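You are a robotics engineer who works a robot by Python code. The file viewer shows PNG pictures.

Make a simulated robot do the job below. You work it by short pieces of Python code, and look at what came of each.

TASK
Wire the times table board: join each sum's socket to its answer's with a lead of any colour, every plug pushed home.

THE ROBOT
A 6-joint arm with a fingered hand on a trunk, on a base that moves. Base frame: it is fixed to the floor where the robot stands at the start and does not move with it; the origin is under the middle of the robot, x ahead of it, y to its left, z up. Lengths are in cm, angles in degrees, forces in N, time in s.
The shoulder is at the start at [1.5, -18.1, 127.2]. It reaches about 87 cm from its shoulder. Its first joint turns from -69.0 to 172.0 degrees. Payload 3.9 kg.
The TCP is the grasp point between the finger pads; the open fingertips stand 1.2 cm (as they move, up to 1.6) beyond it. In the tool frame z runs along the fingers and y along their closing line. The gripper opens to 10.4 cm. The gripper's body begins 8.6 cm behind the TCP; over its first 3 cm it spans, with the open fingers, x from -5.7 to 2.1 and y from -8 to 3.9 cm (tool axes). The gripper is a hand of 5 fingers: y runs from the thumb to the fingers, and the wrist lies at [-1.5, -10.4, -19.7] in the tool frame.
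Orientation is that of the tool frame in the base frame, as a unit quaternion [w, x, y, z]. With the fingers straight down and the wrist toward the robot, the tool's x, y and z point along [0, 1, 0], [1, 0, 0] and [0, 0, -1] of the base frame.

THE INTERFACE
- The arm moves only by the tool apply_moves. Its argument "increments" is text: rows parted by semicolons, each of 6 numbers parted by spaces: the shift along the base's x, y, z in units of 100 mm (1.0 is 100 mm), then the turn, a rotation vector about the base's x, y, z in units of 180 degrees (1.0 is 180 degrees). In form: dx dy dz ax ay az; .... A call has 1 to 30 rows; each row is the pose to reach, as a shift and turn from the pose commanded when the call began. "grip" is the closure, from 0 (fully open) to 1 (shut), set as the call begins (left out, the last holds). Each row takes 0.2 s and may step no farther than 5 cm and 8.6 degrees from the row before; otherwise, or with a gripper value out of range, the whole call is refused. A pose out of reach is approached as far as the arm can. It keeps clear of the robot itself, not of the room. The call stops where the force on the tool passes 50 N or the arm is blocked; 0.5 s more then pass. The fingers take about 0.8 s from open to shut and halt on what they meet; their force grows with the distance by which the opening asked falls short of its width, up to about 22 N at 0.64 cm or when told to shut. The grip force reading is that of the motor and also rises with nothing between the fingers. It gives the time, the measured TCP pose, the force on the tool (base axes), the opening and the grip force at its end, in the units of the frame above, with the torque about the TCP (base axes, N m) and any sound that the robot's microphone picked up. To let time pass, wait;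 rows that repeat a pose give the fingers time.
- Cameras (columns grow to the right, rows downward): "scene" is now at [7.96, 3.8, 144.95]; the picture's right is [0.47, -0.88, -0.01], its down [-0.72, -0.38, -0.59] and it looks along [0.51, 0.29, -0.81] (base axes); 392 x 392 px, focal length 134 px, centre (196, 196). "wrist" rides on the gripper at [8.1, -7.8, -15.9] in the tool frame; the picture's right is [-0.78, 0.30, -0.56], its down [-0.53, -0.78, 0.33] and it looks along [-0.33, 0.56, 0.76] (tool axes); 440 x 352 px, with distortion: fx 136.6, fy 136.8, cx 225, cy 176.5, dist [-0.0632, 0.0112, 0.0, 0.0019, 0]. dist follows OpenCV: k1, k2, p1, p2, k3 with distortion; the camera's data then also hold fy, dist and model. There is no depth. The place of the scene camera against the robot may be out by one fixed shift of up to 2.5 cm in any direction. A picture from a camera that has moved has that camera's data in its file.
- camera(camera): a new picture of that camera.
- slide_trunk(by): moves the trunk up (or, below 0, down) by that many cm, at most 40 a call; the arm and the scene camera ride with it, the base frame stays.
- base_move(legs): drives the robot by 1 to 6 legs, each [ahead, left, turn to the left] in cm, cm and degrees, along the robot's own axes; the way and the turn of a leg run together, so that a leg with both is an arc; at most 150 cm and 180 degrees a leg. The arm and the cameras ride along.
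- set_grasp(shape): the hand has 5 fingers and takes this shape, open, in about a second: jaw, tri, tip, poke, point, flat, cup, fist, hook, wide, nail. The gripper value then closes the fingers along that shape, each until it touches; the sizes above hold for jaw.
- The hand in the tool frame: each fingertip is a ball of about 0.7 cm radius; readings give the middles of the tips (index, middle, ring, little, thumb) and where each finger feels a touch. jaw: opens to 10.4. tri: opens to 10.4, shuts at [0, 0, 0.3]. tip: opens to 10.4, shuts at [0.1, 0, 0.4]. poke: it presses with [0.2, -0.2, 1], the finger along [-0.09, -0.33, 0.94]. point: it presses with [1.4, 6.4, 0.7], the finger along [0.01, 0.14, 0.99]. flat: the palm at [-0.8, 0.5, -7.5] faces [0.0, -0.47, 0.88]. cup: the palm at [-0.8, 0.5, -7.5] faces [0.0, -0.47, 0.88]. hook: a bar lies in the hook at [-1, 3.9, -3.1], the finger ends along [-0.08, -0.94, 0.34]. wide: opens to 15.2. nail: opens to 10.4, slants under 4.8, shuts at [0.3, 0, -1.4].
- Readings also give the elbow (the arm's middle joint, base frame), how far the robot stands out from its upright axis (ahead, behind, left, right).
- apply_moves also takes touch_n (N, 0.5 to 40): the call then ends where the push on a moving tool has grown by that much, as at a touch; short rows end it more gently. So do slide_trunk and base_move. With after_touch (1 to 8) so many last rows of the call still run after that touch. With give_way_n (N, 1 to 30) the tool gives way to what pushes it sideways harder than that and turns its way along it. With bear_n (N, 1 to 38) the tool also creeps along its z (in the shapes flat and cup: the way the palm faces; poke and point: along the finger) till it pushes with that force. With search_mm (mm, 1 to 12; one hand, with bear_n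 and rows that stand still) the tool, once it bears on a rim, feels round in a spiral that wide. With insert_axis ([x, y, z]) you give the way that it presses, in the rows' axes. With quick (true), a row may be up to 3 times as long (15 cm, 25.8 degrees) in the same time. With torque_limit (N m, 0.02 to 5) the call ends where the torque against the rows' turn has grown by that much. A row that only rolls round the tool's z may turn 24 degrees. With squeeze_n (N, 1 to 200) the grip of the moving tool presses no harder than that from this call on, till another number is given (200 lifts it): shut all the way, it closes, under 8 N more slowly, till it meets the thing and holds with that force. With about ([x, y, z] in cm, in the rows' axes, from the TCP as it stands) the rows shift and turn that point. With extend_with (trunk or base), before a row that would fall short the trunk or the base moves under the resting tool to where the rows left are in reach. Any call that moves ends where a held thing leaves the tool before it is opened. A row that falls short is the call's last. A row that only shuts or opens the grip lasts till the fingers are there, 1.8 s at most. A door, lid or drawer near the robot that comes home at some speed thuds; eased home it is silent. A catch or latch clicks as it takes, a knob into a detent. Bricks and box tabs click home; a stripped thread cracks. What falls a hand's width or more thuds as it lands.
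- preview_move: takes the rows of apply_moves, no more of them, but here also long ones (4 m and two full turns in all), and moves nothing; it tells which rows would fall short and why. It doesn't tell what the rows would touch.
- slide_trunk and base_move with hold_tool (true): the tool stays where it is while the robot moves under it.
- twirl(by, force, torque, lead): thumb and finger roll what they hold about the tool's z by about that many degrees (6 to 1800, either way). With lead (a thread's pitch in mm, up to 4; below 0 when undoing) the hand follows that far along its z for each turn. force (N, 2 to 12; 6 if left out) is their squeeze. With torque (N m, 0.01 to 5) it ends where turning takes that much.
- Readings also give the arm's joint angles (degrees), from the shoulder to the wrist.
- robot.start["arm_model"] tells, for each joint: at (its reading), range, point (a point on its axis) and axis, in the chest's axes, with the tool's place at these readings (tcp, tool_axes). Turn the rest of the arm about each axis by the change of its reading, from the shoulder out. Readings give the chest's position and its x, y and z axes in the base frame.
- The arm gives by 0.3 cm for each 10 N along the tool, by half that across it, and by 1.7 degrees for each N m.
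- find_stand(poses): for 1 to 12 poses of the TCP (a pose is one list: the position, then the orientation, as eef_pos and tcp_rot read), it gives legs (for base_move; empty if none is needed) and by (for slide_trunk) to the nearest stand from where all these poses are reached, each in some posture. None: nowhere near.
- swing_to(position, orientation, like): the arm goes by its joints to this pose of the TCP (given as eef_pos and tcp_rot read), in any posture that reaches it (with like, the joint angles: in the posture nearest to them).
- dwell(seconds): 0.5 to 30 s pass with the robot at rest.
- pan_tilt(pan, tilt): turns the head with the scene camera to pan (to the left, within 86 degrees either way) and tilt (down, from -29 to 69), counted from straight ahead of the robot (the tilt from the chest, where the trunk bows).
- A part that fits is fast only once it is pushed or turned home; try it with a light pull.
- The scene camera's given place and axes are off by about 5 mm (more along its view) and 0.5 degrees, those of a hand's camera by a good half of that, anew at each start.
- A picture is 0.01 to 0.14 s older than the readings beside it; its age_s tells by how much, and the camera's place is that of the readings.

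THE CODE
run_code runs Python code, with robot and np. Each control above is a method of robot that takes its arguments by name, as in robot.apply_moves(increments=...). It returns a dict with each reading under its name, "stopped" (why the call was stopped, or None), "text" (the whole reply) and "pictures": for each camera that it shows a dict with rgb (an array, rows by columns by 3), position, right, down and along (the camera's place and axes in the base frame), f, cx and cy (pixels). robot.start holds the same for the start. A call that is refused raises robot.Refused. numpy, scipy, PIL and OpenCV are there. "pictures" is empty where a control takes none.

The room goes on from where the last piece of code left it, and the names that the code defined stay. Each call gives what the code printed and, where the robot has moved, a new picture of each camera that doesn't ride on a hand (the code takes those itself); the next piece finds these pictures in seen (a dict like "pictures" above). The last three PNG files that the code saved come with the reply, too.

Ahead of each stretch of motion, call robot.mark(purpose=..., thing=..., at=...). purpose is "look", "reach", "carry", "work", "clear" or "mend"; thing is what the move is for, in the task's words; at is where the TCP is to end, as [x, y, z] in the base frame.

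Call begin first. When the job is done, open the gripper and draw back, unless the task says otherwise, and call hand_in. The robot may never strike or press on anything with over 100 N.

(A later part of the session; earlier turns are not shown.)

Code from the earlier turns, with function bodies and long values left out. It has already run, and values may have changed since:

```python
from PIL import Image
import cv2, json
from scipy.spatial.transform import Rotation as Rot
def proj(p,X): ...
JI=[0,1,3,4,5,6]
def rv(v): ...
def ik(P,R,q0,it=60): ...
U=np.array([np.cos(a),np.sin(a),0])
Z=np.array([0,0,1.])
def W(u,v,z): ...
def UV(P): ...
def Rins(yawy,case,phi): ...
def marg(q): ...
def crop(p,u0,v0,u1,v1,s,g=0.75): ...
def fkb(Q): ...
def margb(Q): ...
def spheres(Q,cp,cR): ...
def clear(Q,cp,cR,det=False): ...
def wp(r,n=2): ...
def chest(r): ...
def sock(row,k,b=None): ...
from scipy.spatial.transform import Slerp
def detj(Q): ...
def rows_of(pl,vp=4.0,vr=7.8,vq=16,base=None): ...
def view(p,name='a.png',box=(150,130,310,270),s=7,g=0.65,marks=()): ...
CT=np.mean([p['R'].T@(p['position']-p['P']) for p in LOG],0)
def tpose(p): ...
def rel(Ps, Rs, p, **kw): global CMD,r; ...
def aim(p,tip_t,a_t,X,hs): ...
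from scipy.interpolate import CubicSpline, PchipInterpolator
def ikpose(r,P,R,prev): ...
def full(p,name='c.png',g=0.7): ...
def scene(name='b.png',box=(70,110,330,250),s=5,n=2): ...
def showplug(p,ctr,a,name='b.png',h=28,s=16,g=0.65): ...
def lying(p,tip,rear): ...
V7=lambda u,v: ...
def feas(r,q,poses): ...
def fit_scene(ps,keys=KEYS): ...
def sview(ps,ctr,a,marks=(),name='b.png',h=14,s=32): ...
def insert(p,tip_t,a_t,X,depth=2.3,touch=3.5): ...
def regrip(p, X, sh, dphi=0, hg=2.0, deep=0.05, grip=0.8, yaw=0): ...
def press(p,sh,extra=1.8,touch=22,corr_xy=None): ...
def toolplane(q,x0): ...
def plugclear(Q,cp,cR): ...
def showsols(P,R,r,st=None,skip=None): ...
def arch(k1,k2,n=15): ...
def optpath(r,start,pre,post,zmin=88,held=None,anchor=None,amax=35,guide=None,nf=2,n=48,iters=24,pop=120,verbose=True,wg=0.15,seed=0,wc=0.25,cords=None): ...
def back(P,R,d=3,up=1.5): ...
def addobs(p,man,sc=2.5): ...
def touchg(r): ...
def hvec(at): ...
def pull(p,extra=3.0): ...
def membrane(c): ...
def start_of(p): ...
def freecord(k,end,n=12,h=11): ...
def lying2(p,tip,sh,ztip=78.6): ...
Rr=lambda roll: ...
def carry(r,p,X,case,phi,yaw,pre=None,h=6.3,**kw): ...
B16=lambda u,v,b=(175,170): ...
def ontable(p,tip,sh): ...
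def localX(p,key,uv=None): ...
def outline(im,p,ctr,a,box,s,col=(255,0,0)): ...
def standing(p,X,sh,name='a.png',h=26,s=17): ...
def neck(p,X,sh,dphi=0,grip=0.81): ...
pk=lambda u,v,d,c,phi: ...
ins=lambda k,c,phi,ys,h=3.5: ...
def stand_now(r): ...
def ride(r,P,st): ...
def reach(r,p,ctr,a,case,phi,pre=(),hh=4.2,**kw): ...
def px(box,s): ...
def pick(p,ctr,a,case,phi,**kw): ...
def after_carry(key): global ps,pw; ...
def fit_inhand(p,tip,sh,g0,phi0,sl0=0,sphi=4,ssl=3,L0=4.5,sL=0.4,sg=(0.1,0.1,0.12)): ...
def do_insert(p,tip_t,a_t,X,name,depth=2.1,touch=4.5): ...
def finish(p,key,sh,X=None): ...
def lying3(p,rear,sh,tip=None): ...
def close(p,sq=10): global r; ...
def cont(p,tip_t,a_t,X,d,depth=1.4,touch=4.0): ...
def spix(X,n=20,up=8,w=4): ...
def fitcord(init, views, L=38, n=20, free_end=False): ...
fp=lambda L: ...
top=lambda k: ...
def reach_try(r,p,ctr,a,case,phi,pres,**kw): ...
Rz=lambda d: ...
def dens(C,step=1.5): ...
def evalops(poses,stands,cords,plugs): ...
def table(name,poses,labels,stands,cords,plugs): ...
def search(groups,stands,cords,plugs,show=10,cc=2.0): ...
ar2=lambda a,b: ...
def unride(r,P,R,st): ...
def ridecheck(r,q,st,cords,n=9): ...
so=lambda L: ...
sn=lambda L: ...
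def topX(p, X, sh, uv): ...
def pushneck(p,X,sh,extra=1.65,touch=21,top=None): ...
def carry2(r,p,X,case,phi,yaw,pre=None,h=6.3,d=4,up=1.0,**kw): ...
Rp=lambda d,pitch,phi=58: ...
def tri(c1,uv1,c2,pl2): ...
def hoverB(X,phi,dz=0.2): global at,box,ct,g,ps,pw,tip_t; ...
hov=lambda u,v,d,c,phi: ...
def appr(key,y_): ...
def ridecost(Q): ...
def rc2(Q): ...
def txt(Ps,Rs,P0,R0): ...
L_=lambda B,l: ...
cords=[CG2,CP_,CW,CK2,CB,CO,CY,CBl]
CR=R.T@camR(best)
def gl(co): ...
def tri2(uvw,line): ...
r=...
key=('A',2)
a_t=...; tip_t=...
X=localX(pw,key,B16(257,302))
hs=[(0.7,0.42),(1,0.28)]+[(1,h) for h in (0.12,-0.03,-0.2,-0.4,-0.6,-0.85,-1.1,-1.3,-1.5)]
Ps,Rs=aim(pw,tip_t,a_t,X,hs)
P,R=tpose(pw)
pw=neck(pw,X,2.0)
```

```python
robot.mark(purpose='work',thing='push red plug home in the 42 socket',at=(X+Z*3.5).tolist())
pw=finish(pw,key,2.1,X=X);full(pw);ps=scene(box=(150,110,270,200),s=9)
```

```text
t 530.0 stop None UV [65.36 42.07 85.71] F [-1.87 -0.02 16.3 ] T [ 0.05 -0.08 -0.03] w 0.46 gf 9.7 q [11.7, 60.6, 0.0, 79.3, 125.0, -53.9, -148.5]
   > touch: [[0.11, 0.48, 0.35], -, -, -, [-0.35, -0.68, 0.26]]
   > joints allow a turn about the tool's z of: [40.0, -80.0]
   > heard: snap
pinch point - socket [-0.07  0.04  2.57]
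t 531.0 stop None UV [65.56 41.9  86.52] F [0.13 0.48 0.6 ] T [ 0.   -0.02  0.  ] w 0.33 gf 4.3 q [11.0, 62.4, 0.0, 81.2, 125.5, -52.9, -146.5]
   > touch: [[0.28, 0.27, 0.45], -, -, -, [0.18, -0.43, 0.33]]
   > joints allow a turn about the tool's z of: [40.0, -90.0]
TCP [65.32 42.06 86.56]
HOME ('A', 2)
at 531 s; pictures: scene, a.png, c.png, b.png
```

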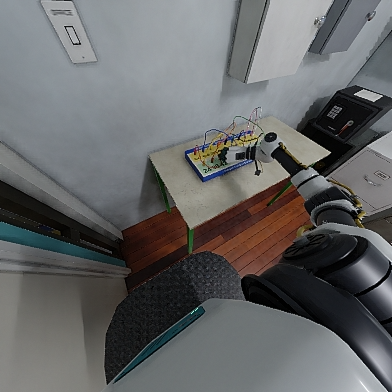

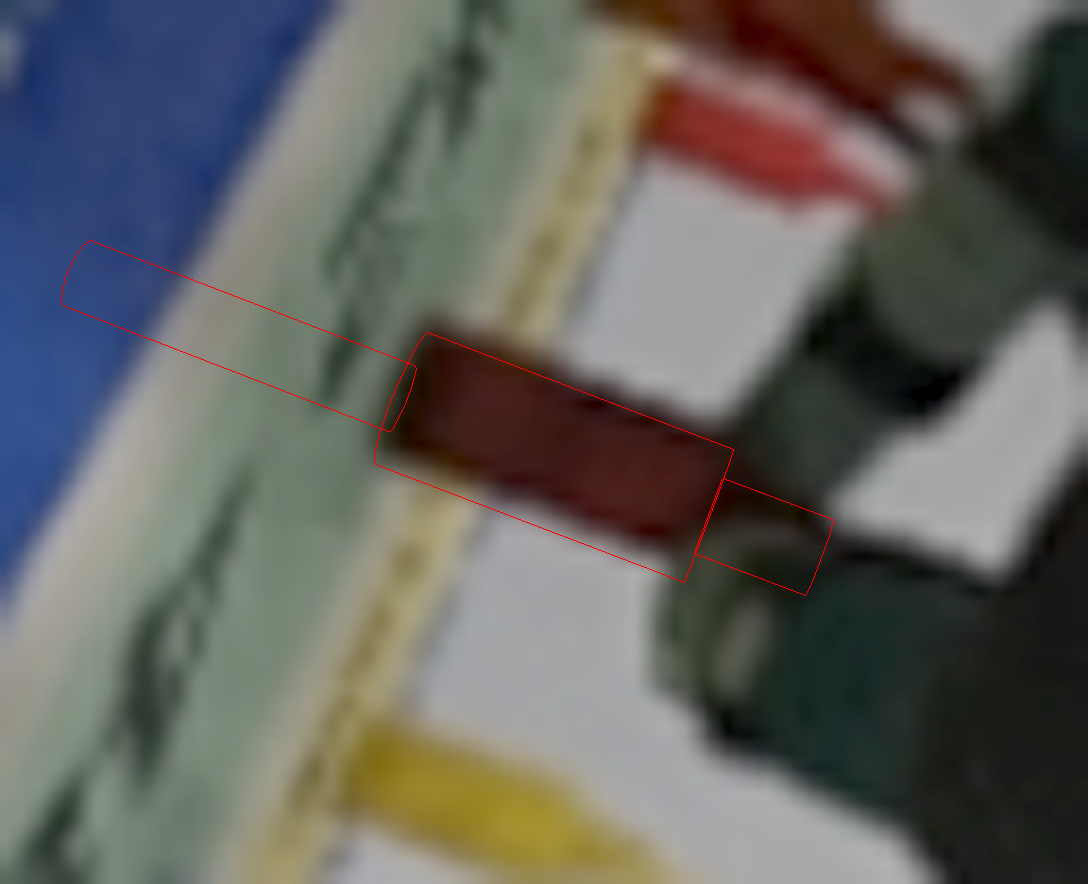

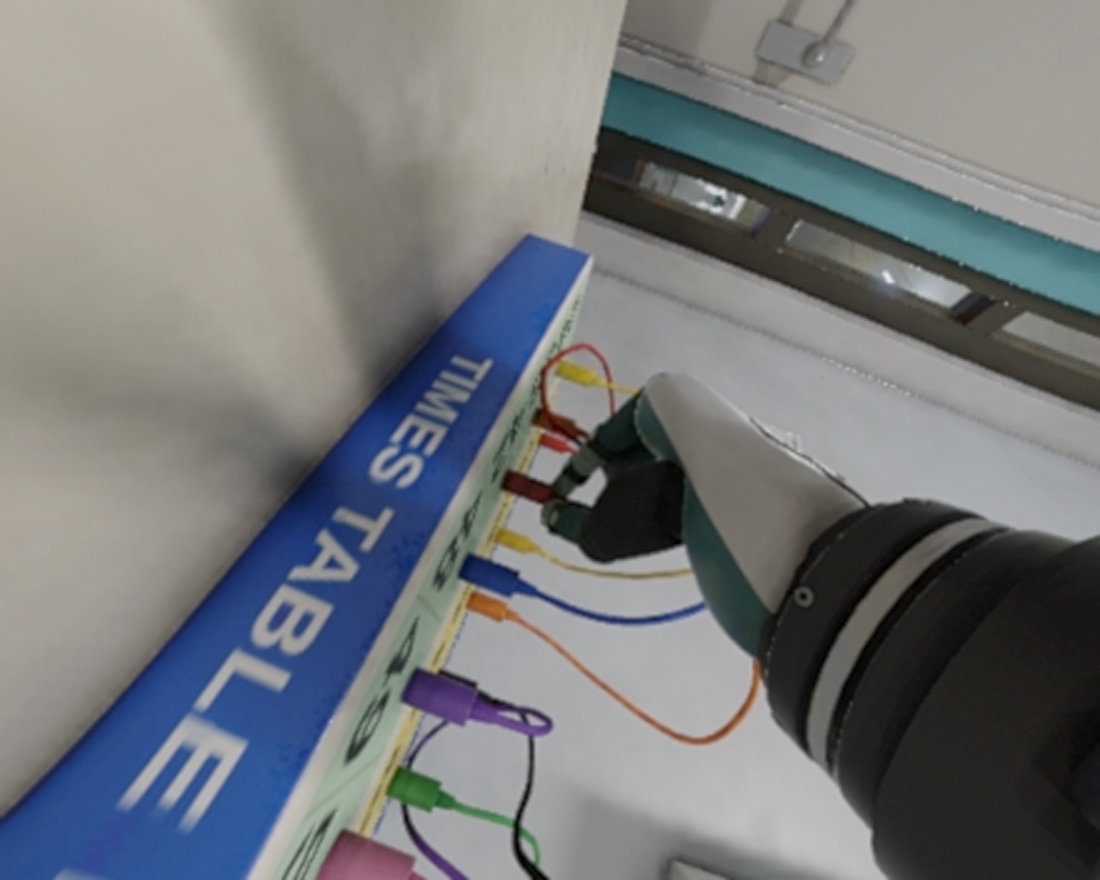

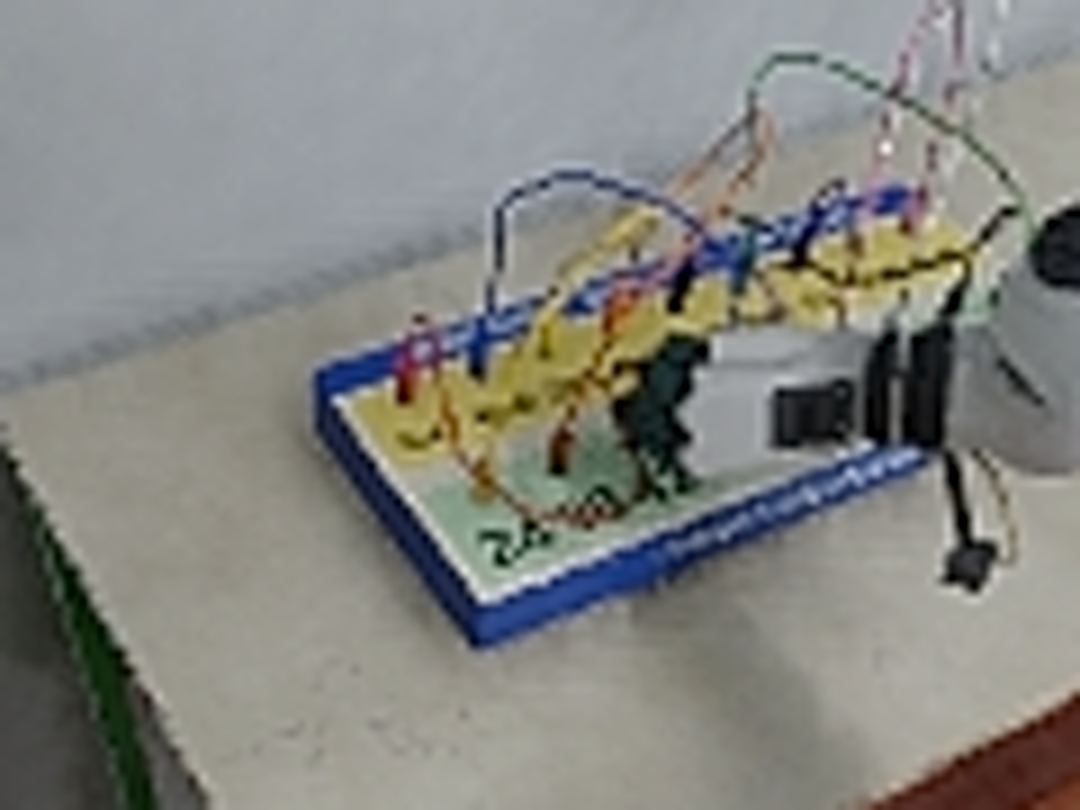

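```python
P,R=tpose(pw);q=np.array(r['joint angles'])
for d_,up in ((3,0.6),(4.5,1.0),(6,1.0)):
    Pb,Rb=back(P,R,d_,up);print(d_,UV(Pb));showsols(Pb,Rb,r)
for uv,y_,ph in (((52,28,92),85,50),((52,26,92),80,50),((50,30,92),90,50),((52,24,93),75,48)):
    Pf,Rf=W(*uv),Rins(y_,'A',ph);print(uv,y_,ph);showsols(Pf,Rf,r)
    cam=dict(pw);Rc=Rf@CR;cam['position']=Pf+Rf@CT;cam['right'],cam['down'],cam['along']=Rc.T
    print('   cam',UV(cam['position']),np.round(proj(cam,np.array([sock('A',0),sock('A',4),sock('A',8),sock('S',0),sock('S',8)]))).astype(int).tolist())
```

```text
3 [62.32 41.97 87.16]
    [   1   72   84  141  -48 -155] marg 17 det -9.4 hand 4.3 arm 12.0 plug 4.4 ('A', 2) part 4
4.5 [60.82 41.93 87.56]
    [  -6   77   85  152  -45 -162] marg 10 det -7.8 hand 4.7 arm 12.4 plug 5.8 ('A', 2) part 4
6 [59.32 41.88 87.56]
    none
(52, 28, 92) 85 50
    none
   cam [33.96 21.73 95.98] [[224, 143], [200, 200], [158, 300], [226, 161], [178, 291]]
(52, 26, 92) 80 50
    none
   cam [33.49 21.32 95.98] [[226, 131], [204, 188], [169, 280], [229, 150], [186, 273]]
(50, 30, 92) 90 50
    none
   cam [32.58 22.18 95.98] [[222, 159], [197, 215], [151, 321], [224, 176], [171, 311]]
(52, 24, 93) 75 48
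    none
   cam [33.29 20.91 97.58] [[226, 119], [205, 177], [176, 262], [230, 138], [193, 257]]
at 531 s; pictures: none, as the robot has not moved
```

```python
CRed=np.array([top(('S',0)),[75,51.5,89],[73,52,89.5],[69,54,87.5],[65,54.5,85.5],[62,51,84.5],[61.5,47,85],[63,44.5,88],[65,43,90],top(('A',2))])
cords9=cords+[CRed];CORDS=[dens(c_) for c_ in cords9];CPd=np.vstack(CORDS);cp,cR=chest(r);q0=np.array(r['joint angles'])
SK=np.array([sock(s_,k_)+Z*1 for s_ in 'SA' for k_ in range(9)])
def endcost(Q):
    pos=lambda x:np.maximum(x,0)
    p_,R_=fkb(Q)[:2];Pw=p_@cR.T+cp;Rw=cR@R_
    ch,ca=clear(Q,cp,cR);h,hr,A,ar=spheres(Q,cp,cR);X_=np.concatenate([h,A],1)
    dc=(np.sqrt(np.maximum(((X_**2).sum(-1)[...,None]-2*X_@CPd.T+(CPd**2).sum(1)).min(-1),0))-np.r_[hr,ar]).min(1)
    Cw=Pw+Rw@CT;v=np.einsum('nji,nkj->nki',Rw@CR,SK[None]-Cw[:,None]);u_=225+130*v[...,0]/np.maximum(v[...,2],1);v_=176+130*v[...,1]/np.maximum(v[...,2],1)
    vis=(pos(u_-208)**2+pos(25-u_)**2+pos(v_-325)**2+pos(25-v_)**2).mean(1)*0.02
    c=pos(10-ch)**2+pos(10-ca)**2+pos(11-dc)**2+pos(detj(Q)+8)**2+pos(18-margb(Q))**2*0.5+pos(Q[:,5]+25)**2+vis+np.linalg.norm(Q-q0,axis=1)*0.1+np.linalg.norm(Pw-P,axis=1)*0.4
    return c,np.c_[ch,ca,dc,vis],Pw,Rw
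for sd in range(3):
    rg=np.random.default_rng(sd);mu=q0[JI].copy();C=np.eye(6)*25**2
    for it in range(35):
        Xs=rg.multivariate_normal(mu,C,300);Q=np.zeros((300,7));Q[:,JI]=Xs;c,mn,Pw,Rw=endcost(Q);o=np.argsort(c)[:40];D=Xs[o]-mu;C=0.4*C+0.6*D.T@D/40+0.01*np.eye(6);mu=Xs[o].mean(0)
    k=o[0];Pf,Rf=Pw[k],Rw[k];print('%.1f'%c[k],np.round(Xs[k]),np.round(mn[k],1),UV(Pf),'z',UV(Rf[:,2]),'y',UV(Rf[:,1]),'cam',UV(Pf+Rf@CT))
```

```text
11.8 [  22.   80.   68.  126.  -87. -146.] [16.4 27.1 10.6  0.1] [56.35 31.32 98.12] z [ 0.78  0.11 -0.62] y [-0.26  0.95 -0.16] cam [ 41.39  19.79 103.02]
11.8 [  22.   80.   68.  126.  -87. -146.] [16.2 27.1 10.6  0.1] [56.27 31.35 97.94] z [ 0.77  0.11 -0.63] y [-0.27  0.95 -0.17] cam [ 41.42  19.78 103.03]
11.8 [  22.   80.   68.  126.  -87. -146.] [16.3 27.1 10.6  0.1] [56.35 31.3  98.09] z [ 0.78  0.11 -0.62] y [-0.27  0.95 -0.17] cam [ 41.43  19.75 103.03]
at 531 s; pictures: none, as the robot has not moved
```

```python
def ec2(Q):
    c,mn,Pw,Rw=endcost(Q);return c+np.maximum(14.5-mn[:,2],0)**2,mn,Pw,Rw
rg=np.random.default_rng(0);mu=q0[JI].copy();C=np.eye(6)*25**2
for it in range(35):
    Xs=rg.multivariate_normal(mu,C,300);Q=np.zeros((300,7));Q[:,JI]=Xs;c,mn,Pw,Rw=ec2(Q);o=np.argsort(c)[:40];D=Xs[o]-mu;C=0.4*C+0.6*D.T@D/40+0.01*np.eye(6);mu=Xs[o].mean(0)
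k=o[0];Pf,Rf=Pw[k],Rw[k];print(np.round(Xs[k]),np.round(mn[k],1),UV(Pf))
Pb,_=back(P,R,4.2,0.9);Rb=R@rv([0,np.radians(4),0])
print(UV(Rb[:,2]),UV(R[:,2]));showsols(Pb,Rb,r)
pl=optpath(r,(P,R),[(Pb,Rb)],[(Pf,Rf)],wc=2,zmin=86)
Pi,Ri=rows_of(pl,2.5);t_=robot.preview_move(increments=txt(Pi[:30],Ri[:30],P,R))['text'];print(t_[:100]);print(np.round(UV(Pi[0])),[np.round(UV(x),1).tolist() for x in Pi])
```

```text
[  32.   80.   67.  124.  -96. -133.] [21.9 30.1 14.1  0. ] [ 55.57  31.45 103.34]
[ 0.88  0.03 -0.48] [ 0.91  0.03 -0.41]
    [  -3   76   86  144  -46 -152] marg 20 det -7.8 hand 4.8 arm 13.5 plug 5.4 ('A', 2) part 4
ok True cost 37.5 marg 19 det -12.7..-7.2 hand 2.8 arm 10.4 rows 14 end [  32.   80.   67.  124.  -96. -133.]
    hand table 4.5 step 4 part 13
    hand board 2.8 step 6 part 2
    (65 42 86.6) (63 41 85.7) (61 41 86.5) (61 42 87.8) (60 46 92.0) (58 45 96.8) (57 43 100.4) (57 42 101.4) (56 40 101.9) (56 38 102.1) (56 36 102.4) (56 35 102.8) (56 33 103.2)
    plugs [ 0.3  1.3  2.5  2.6  7.2 12.7 15.1 15.6 15.8 16.2 16.5 16.9] 
    cords [-0.2  1.3  1.4  0.7  2.7  4.9  6.2  7.4  8.5  9.4 10.1 10.9]
every row is in reach
fingertips at the last pose, as now bent (base frame): [[45.5, 45.4, 103.0], [
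[64. 42. 86.] [[64.3, 41.6, 86.0], [62.2, 40.7, 85.8], [61.1, 41.8, 87.3], [61.1, 43.5, 89.0], [60.8, 45.0, 90.9], [60.2, 46.0, 92.7], [59.4, 46.2, 94.4], [58.5, 45.8, 96.2], [57.5, 44.7, 98.0], [56.6, 43.5, 99.9], [56.5, 42.0, 101.6], [56.4, 39.7, 101.9], [56.4, 37.3, 102.2], [56.3, 34.9, 102.7], [55.9, 32.6, 103.2], [55.6, 31.4, 103.3]]
at 531 s; pictures: scene
```

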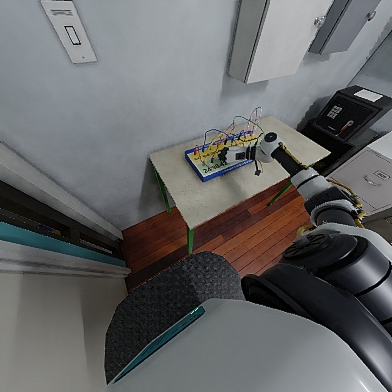

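```python
Kp=np.array([P,P+(Pb-P)*0.5,Pb,W(58.6,40.3,91),W(56.6,36.2,97.5),Pf]);tk=np.array([0,1.3,2.6,5,8,11.])
tt=np.r_[0.7,1.6,2.6,3.7,4.8,5.9,7,8.1,9.2,10.3,11]
Pi=PchipInterpolator(tk,Kp)(tt);Ri=Slerp([0,2.6,11],Rot.from_matrix([R,Rb,Rf]))(tt).as_matrix()
q=q0.copy()
for P_,R_ in zip(Pi,Ri):
    q,e=ik(cR.T@(P_-cp),cR.T@R_,q,60);c,mn,_,_=endcost(q[None]);print(np.round(UV(P_),1),np.round(q[JI]),'e %.2f marg %.0f det %.1f'%(e,marg(q),detj(q[None])[0]),np.round(mn[0,:3],1),'plug %.1f'%plugclear(q[None],cp,cR).min())
print(robot.preview_move(increments=txt(Pi,Ri,P,R))['text'][:100])
```

```text
[64.2 42.  86.8] [   8.   65.   82.  129.  -52. -147.] e 0.00 marg 25 det -11.5 [ 4.  11.5  0.2] plug 2.8
[62.7 42.  87.1] [   3.   70.   85.  135.  -49. -149.] e 0.00 marg 23 det -9.8 [ 4.4 12.7  1.2] plug 4.0
[61.1 41.9 87.5] [  -3.   76.   86.  144.  -46. -152.] e 0.01 marg 20 det -7.9 [ 4.8 13.5  2.7] plug 5.4
[59.8 41.4 88.7] [  -7.   83.   86.  152.  -47. -156.] e 0.02 marg 12 det -6.2 [ 6.3 15.4  4.5] plug 6.9
[58.8 40.5 90.6] [ -14.   92.   83.  164.  -49. -163.] e 0.73 marg 0 det -3.3 [ 8.3 18.1  5.9] plug 8.6
[57.9 39.3 92.8] [ -17.   99.   79.  164.  -55. -165.] e 4.05 marg 0 det -0.7 [ 9.4 21.2  7.2] plug 10.4
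[57.1 37.7 95.3] [  -7.   95.   79.  159.  -62. -155.] e 5.41 marg 5 det -2.4 [13.4 22.8  7.3] plug 12.7
[56.6 36.  97.7] [  -4.   96.   75.  157.  -68. -152.] e 2.11 marg 7 det -1.6 [15.9 25.4  8.8] plug 14.9
[56.1 34.4 99.9] [  -4.   99.   71.  159.  -73. -152.] e 0.16 marg 5 det -0.0 [18.4 28.2 10.9] plug 17.2
[ 55.7  32.6 102. ] [ -17.  110.   61.  164.  -79. -161.] e 5.20 marg 0 det 5.6 [19.2 27.1 12.7] plug 18.7
[ 55.6  31.4 103.3] [ -24.  114.   53.  164.  -85. -163.] e 8.80 marg 0 det 7.6 [20.7 26.3 13.3] plug 20.8
would fall short: row 6, 7, 8, 9 (row 6: joint 4 at its end (1 is at the shoulder); short by 1.8 cm
at 531 s; pictures: scene
```

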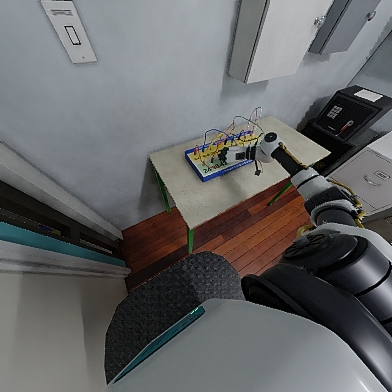

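```python
qf=Q[k].copy();qb=ikpose(r,Pb,Rb,q0)
ss=np.array([0.06,0.16,0.28,0.41,0.54,0.67,0.8,0.92,1.0]);Qj=qb+(qf-qb)*ss[:,None];p_,R_=fkb(Qj)[:2]
Pi=np.vstack([Pi[:3],p_@cR.T+cp]);Ri=np.concatenate([Ri[:3],cR@R_])
q=q0.copy()
for P_,R_ in zip(Pi,Ri):
    q,e=ik(cR.T@(P_-cp),cR.T@R_,q,60);c,mn,_,_=endcost(q[None]);print(np.round(UV(P_),1),np.round(q[JI]),'e %.2f marg %.0f det %.1f'%(e,marg(q),detj(q[None])[0]),np.round(mn[0,:3],1),'plug %.1f'%plugclear(q[None],cp,cR).min())
print(np.round(np.degrees(Rot.from_matrix(Ri[1:]@Ri[:-1].transpose(0,2,1)).magnitude()),1))
print(robot.preview_move(increments=txt(Pi,Ri,P,R))['text'][:100])
```

```text
[64.2 42.  86.8] [   8.   65.   82.  129.  -52. -147.] e 0.00 marg 25 det -11.5 [ 4.  11.5  0.2] plug 2.8
[62.7 42.  87.1] [   3.   70.   85.  135.  -49. -149.] e 0.00 marg 23 det -9.8 [ 4.4 12.7  1.2] plug 4.0
[61.1 41.9 87.5] [  -3.   76.   86.  144.  -46. -152.] e 0.01 marg 20 det -7.9 [ 4.8 13.5  2.7] plug 5.4
[61.3 41.5 88.6] [  -1.   76.   85.  143.  -49. -151.] e 0.00 marg 21 det -8.2 [ 5.9 14.7  3.2] plug 5.7
[61.5 40.6 90.3] [   3.   77.   83.  141.  -54. -149.] e 0.00 marg 23 det -8.6 [ 7.7 16.1  3.2] plug 6.5
[61.5 39.5 92.4] [   7.   77.   81.  138.  -60. -147.] e 0.01 marg 25 det -8.9 [ 9.8 17.8  3.4] plug 8.1
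[61.1 38.2 94.6] [  12.   78.   78.  136.  -67. -144.] e 0.01 marg 28 det -9.1 [12.  20.   4.3] plug 10.2
[60.4 36.8 96.7] [  16.   78.   76.  133.  -73. -142.] e 0.01 marg 30 det -9.1 [14.2 22.5  5.8] plug 12.4
[59.4 35.3 98.7] [  21.   79.   73.  130.  -79. -139.] e 0.01 marg 33 det -8.9 [16.4 25.1  7.6] plug 14.5
[ 58.1  33.8 100.6] [  25.   79.   71.  128.  -86. -137.] e 0.01 marg 29 det -8.6 [18.6 27.7 10. ] plug 16.8
[ 56.7  32.4 102.3] [  29.   79.   68.  125.  -92. -135.] e 0.01 marg 23 det -8.1 [20.6 29.4 12.4] plug 19.1
[ 55.6  31.4 103.3] [  32.   80.   67.  124.  -96. -133.] e 0.01 marg 19 det -7.8 [21.9 30.1 14.1] plug 20.5
[1.4 1.5 1.4 2.2 2.5 2.6 2.5 2.5 2.6 2.5 1.7]
every row is in reach
fingertips at the last pose, as now bent (base frame): [[45.5, 45.4, 103.0], [
at 531 s; pictures: scene
```

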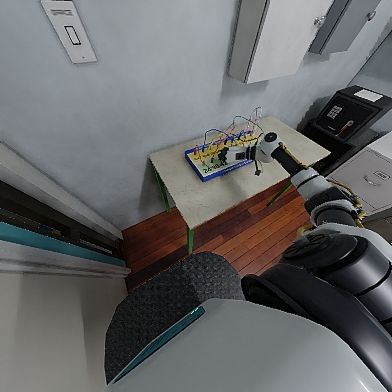

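```python
robot.mark(purpose='clear',thing='red plug in the 42 socket',at=Pf.tolist())
rel([P,Pi[0],Pi[1],Pi[2],Pi[3]-U*0.7],[R,Ri[0],Ri[1],Ri[2],Ri[3]],pw,grip=0.73)
pw=wp(r,5);full(pw);view(pw,name='a.png',box=(185,125,285,245),s=9,g=0.65);ps=scene(box=(150,110,270,200),s=9)
```

```text
t 533.2 stop None UV [60.69 41.62 88.45] F [ 0.11 -0.75  0.5 ] T [ 0.02  0.05 -0.01] w 3.07 gf 0.2 q [-3.8, 79.5, 0.0, 86.2, 147.7, -47.6, -153.9]
   > joints allow a turn about the tool's z of: [10.0, -100.0]
at 533 s; pictures: scene, c.png, a.png, b.png
```

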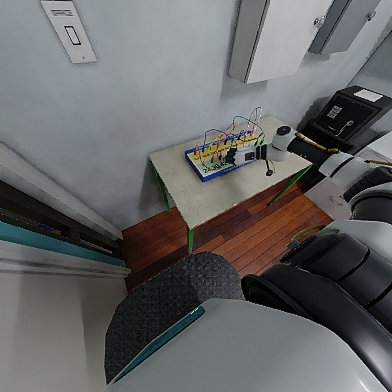

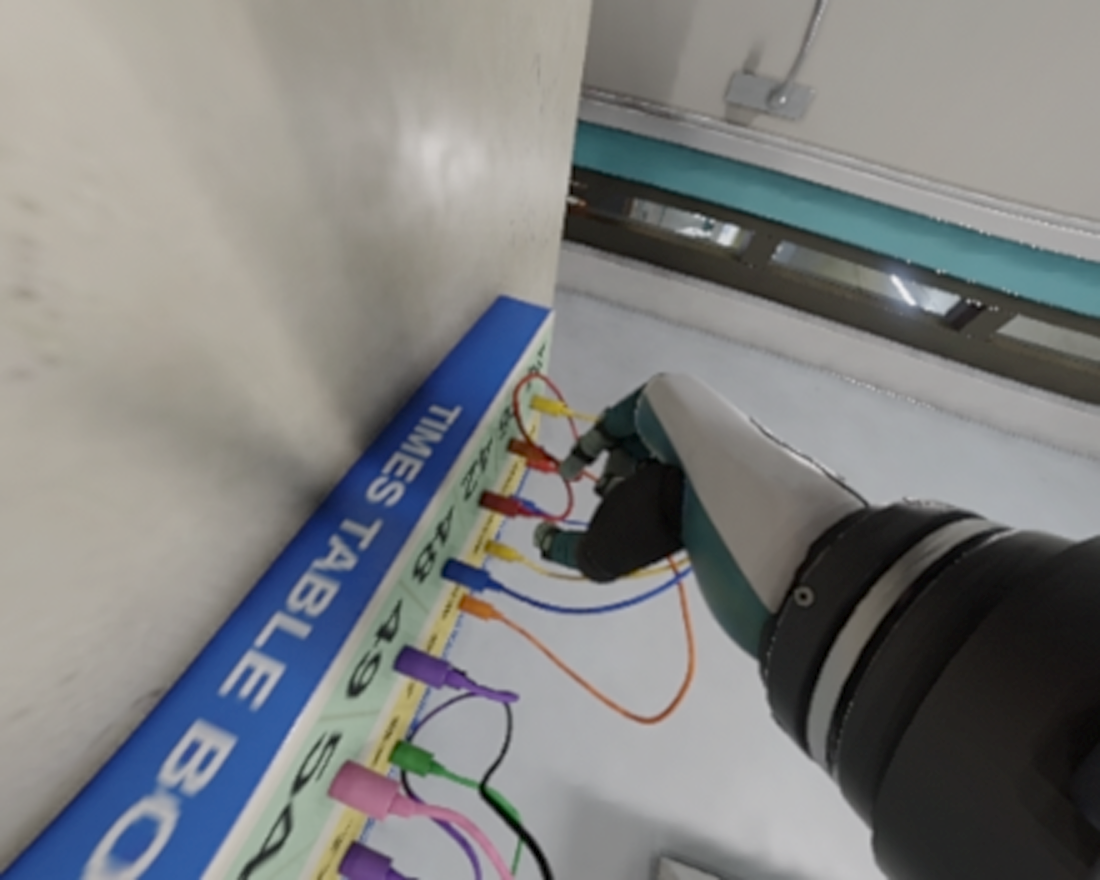

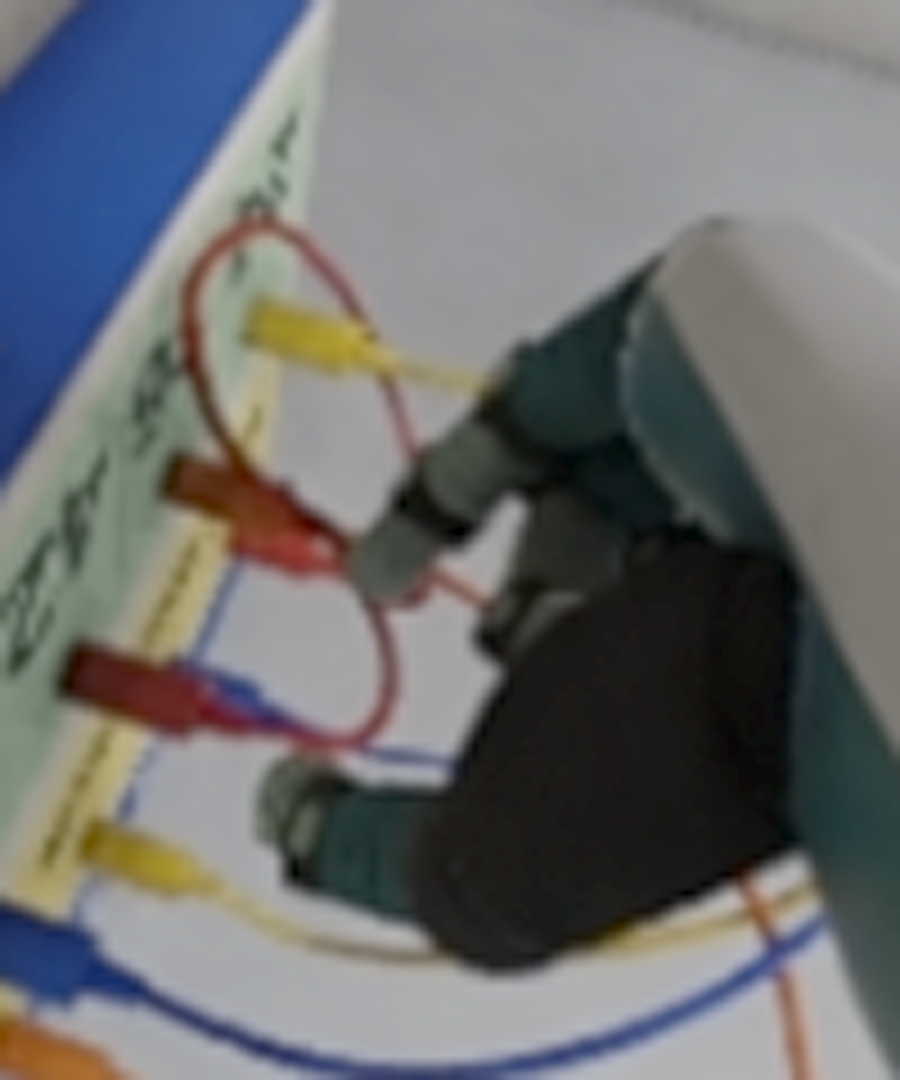

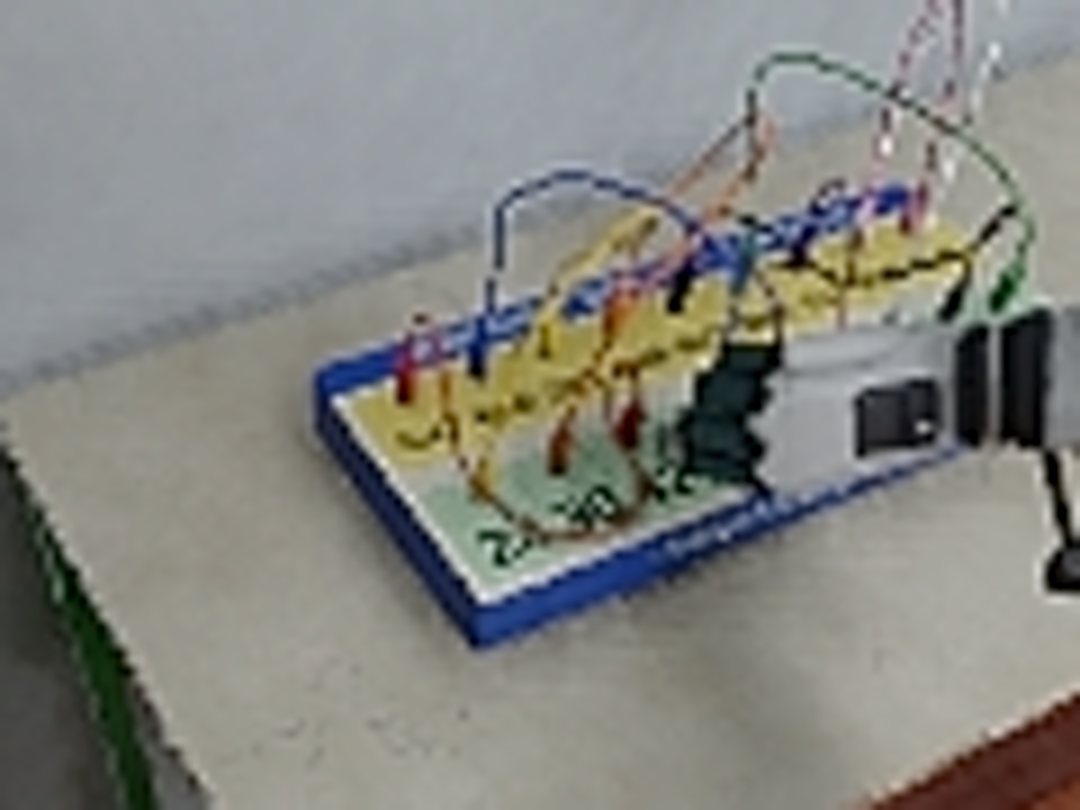

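```python
P,R=tpose(pw);off=np.array([0.9,1.0,0.9,0.7,0.5,0.3,0.1,0])
Ps=Pi[4:]-U*off[:,None];Rs=Ri[4:]
t_=robot.preview_move(increments=txt(Ps,Rs,P,R))['text'];print(t_[:60]);assert t_.startswith('every row')
rel(Ps,Rs,pw,grip=0.0)
pw=wp(r,10);full(pw);ps=scene(box=(170,100,290,190),s=9,n=8)
```

```text
every row is in reach
fingertips at the last pose, as now be
t 535.5 stop None UV [ 55.68  31.33 103.13] F [-0.27 -0.24  0.2 ] T [-0.06  0.02  0.02] w 9.79 gf 0.0 q [30.4, 80.8, 0.0, 68.1, 124.9, -94.4, -133.0]
   > joints allow a turn about the tool's z of: [20.0, -60.0]
at 547 s; pictures: scene, c.png, b.png
```

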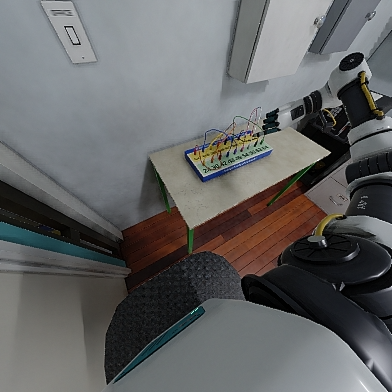

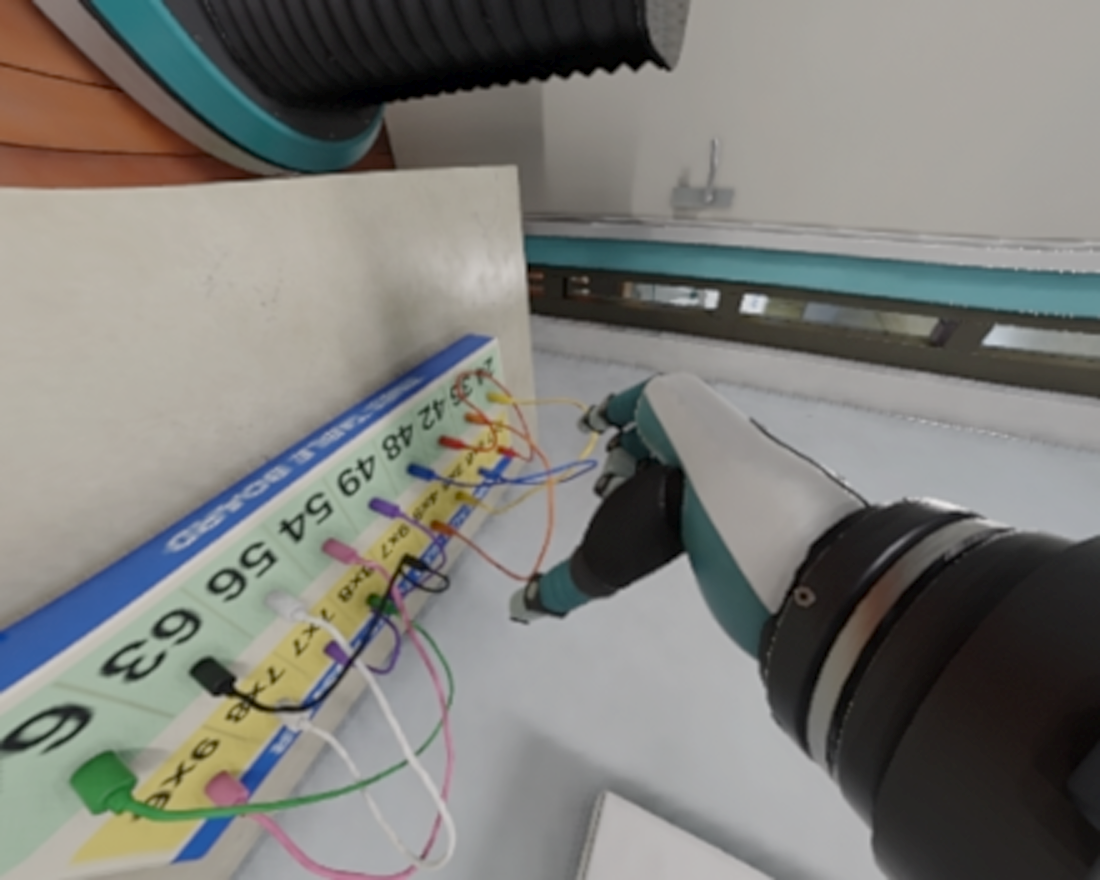

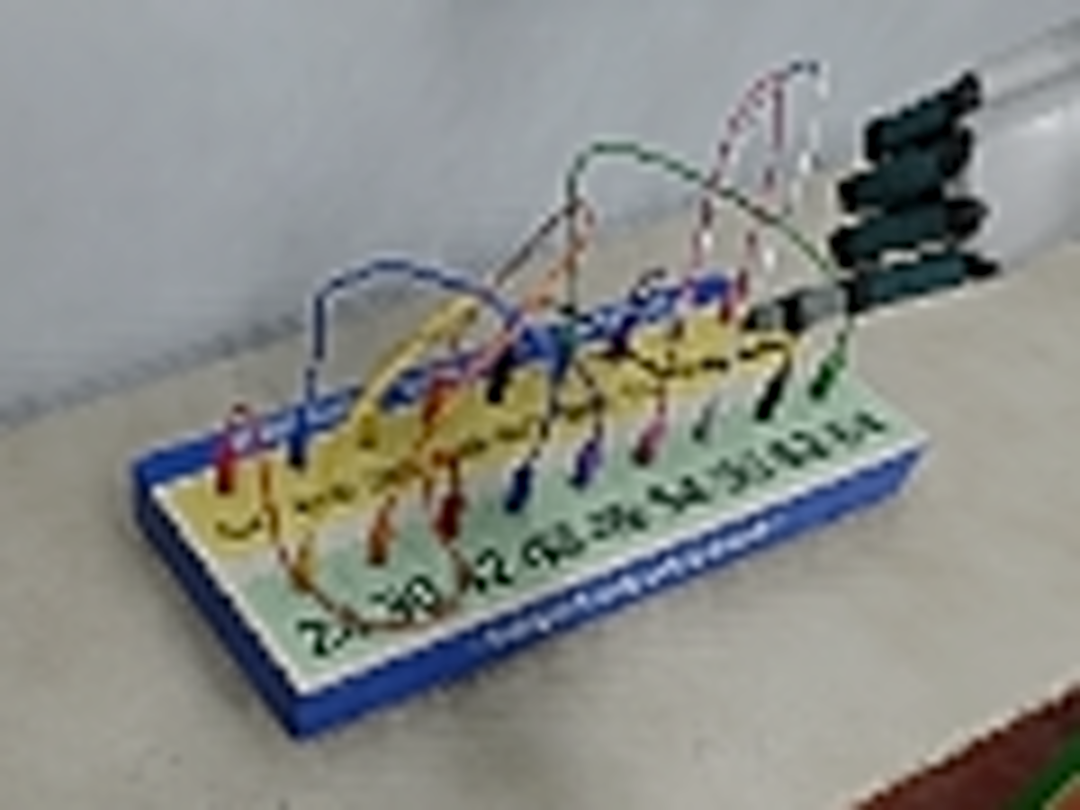

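```python
names={'S':['6x7','6x8','3x8','4x9','9x7','8x8','7x7','7x8','9x6'],'A':['24','36','42','48','49','54','56','63','64']}
tiles=[]
for s_ in 'SA':
    for k_ in range(9):
        hh=9 if k_<5 else (13 if k_<7 else 18)
        im,_=showplug(pw,sock(s_,k_)+Z*1.4,-Z,name=None,h=hh,s=12,g=0.8)
        im=cv2.resize(im,(300,210),interpolation=cv2.INTER_AREA);cv2.putText(im,names[s_][k_],(4,20),0,0.7,(255,255,255),2);tiles.append(im)
for nm,t in (('a.png',tiles[:9]),('b.png',tiles[9:])):
    Image.fromarray(np.vstack([np.hstack(t[i:i+3]) for i in (0,3,6)])).save(nm)
im=np.rot90(crop(pw,0,120,250,352,5,0.8),1);Image.fromarray(np.ascontiguousarray(im)).save('c.png')
```

```text
at 547 s; pictures: a.png, b.png, c.png
```

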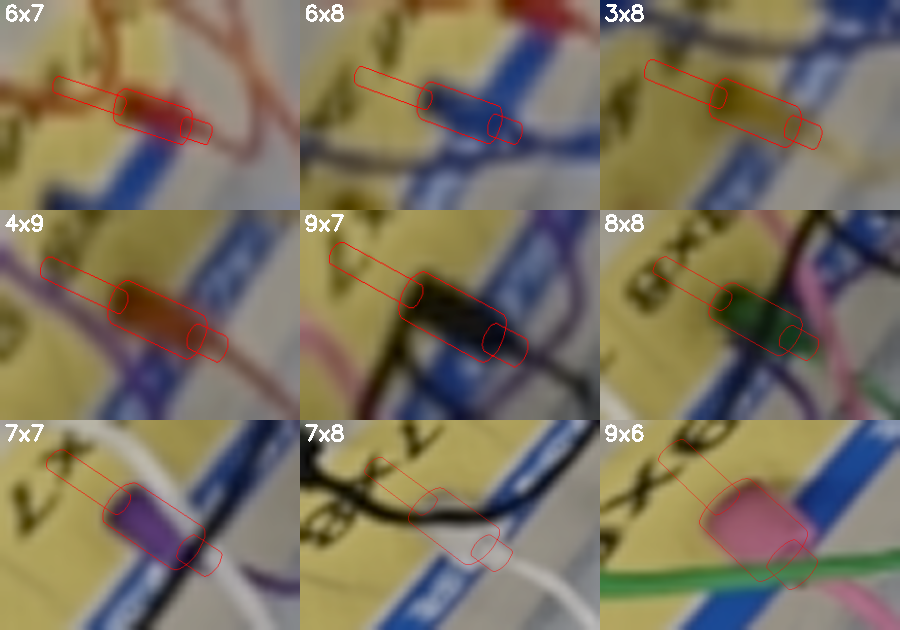

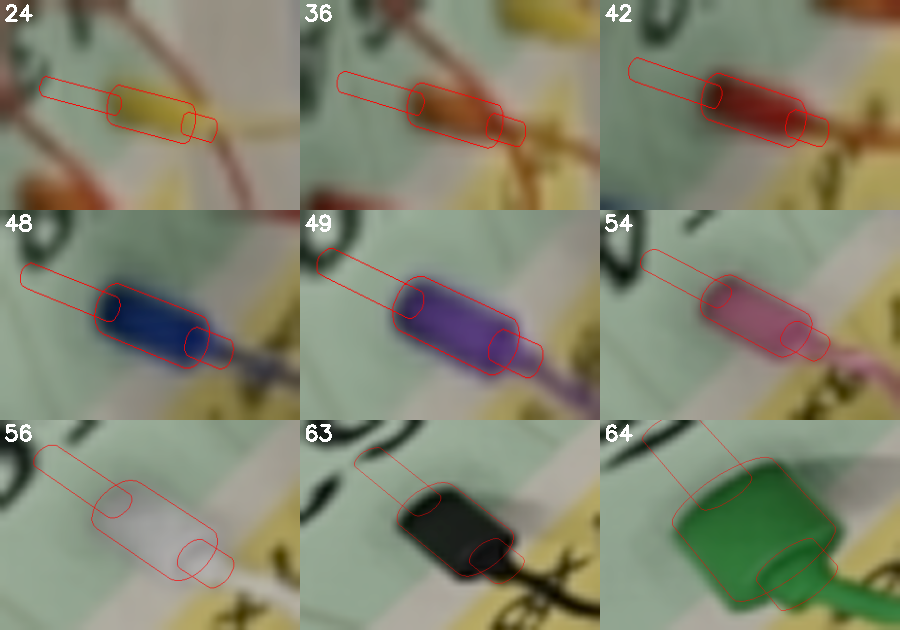

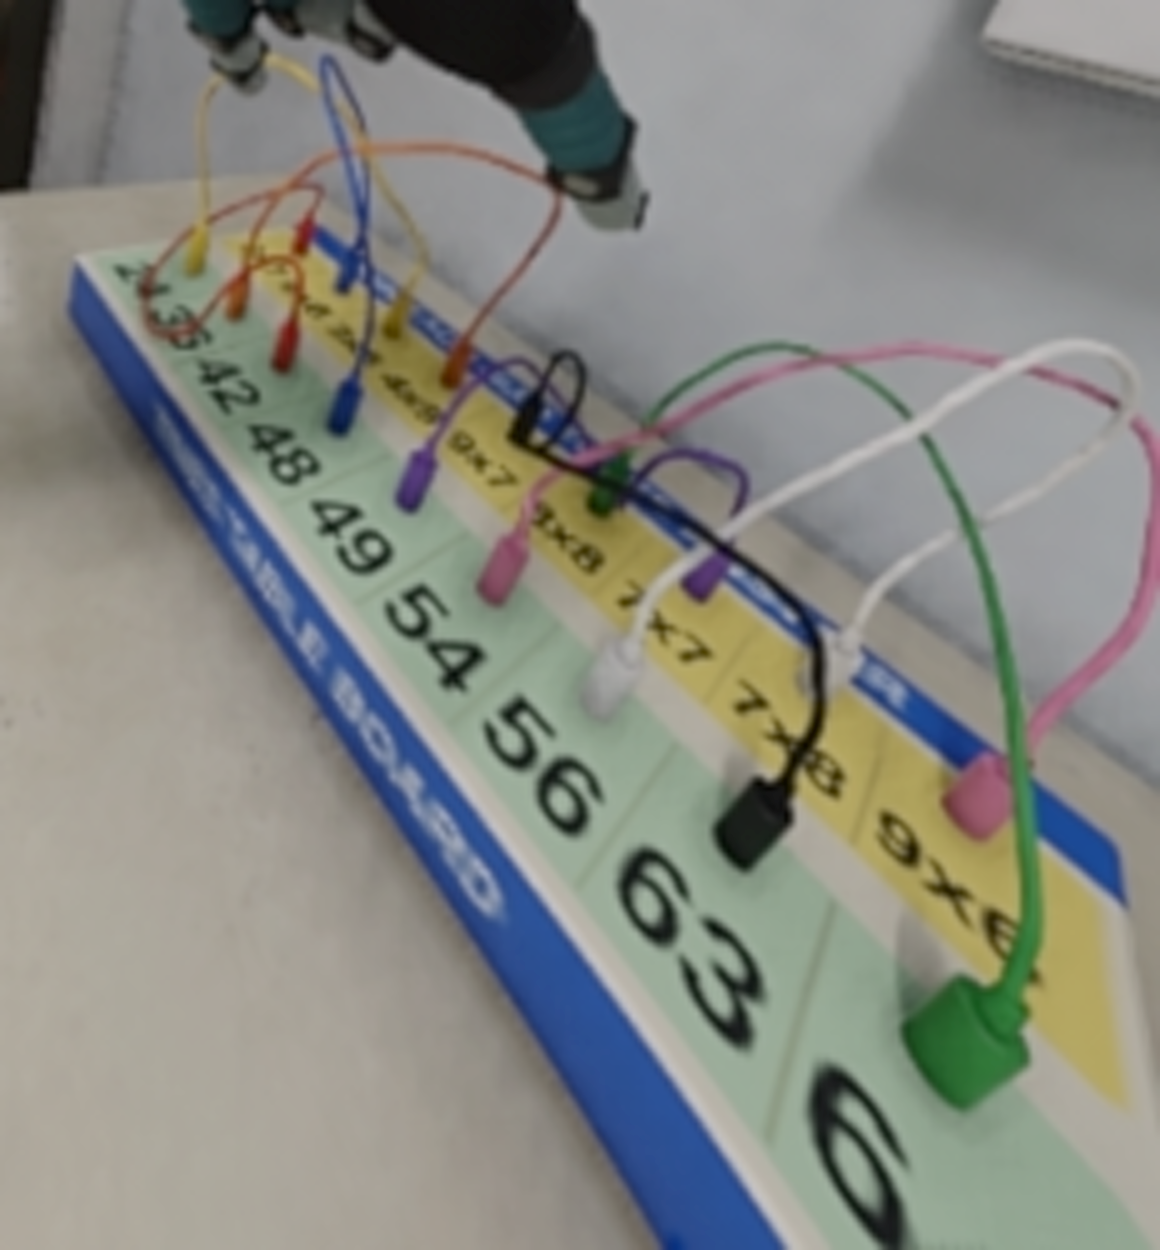

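Request:
hand_in()

```text
Handed in.
```

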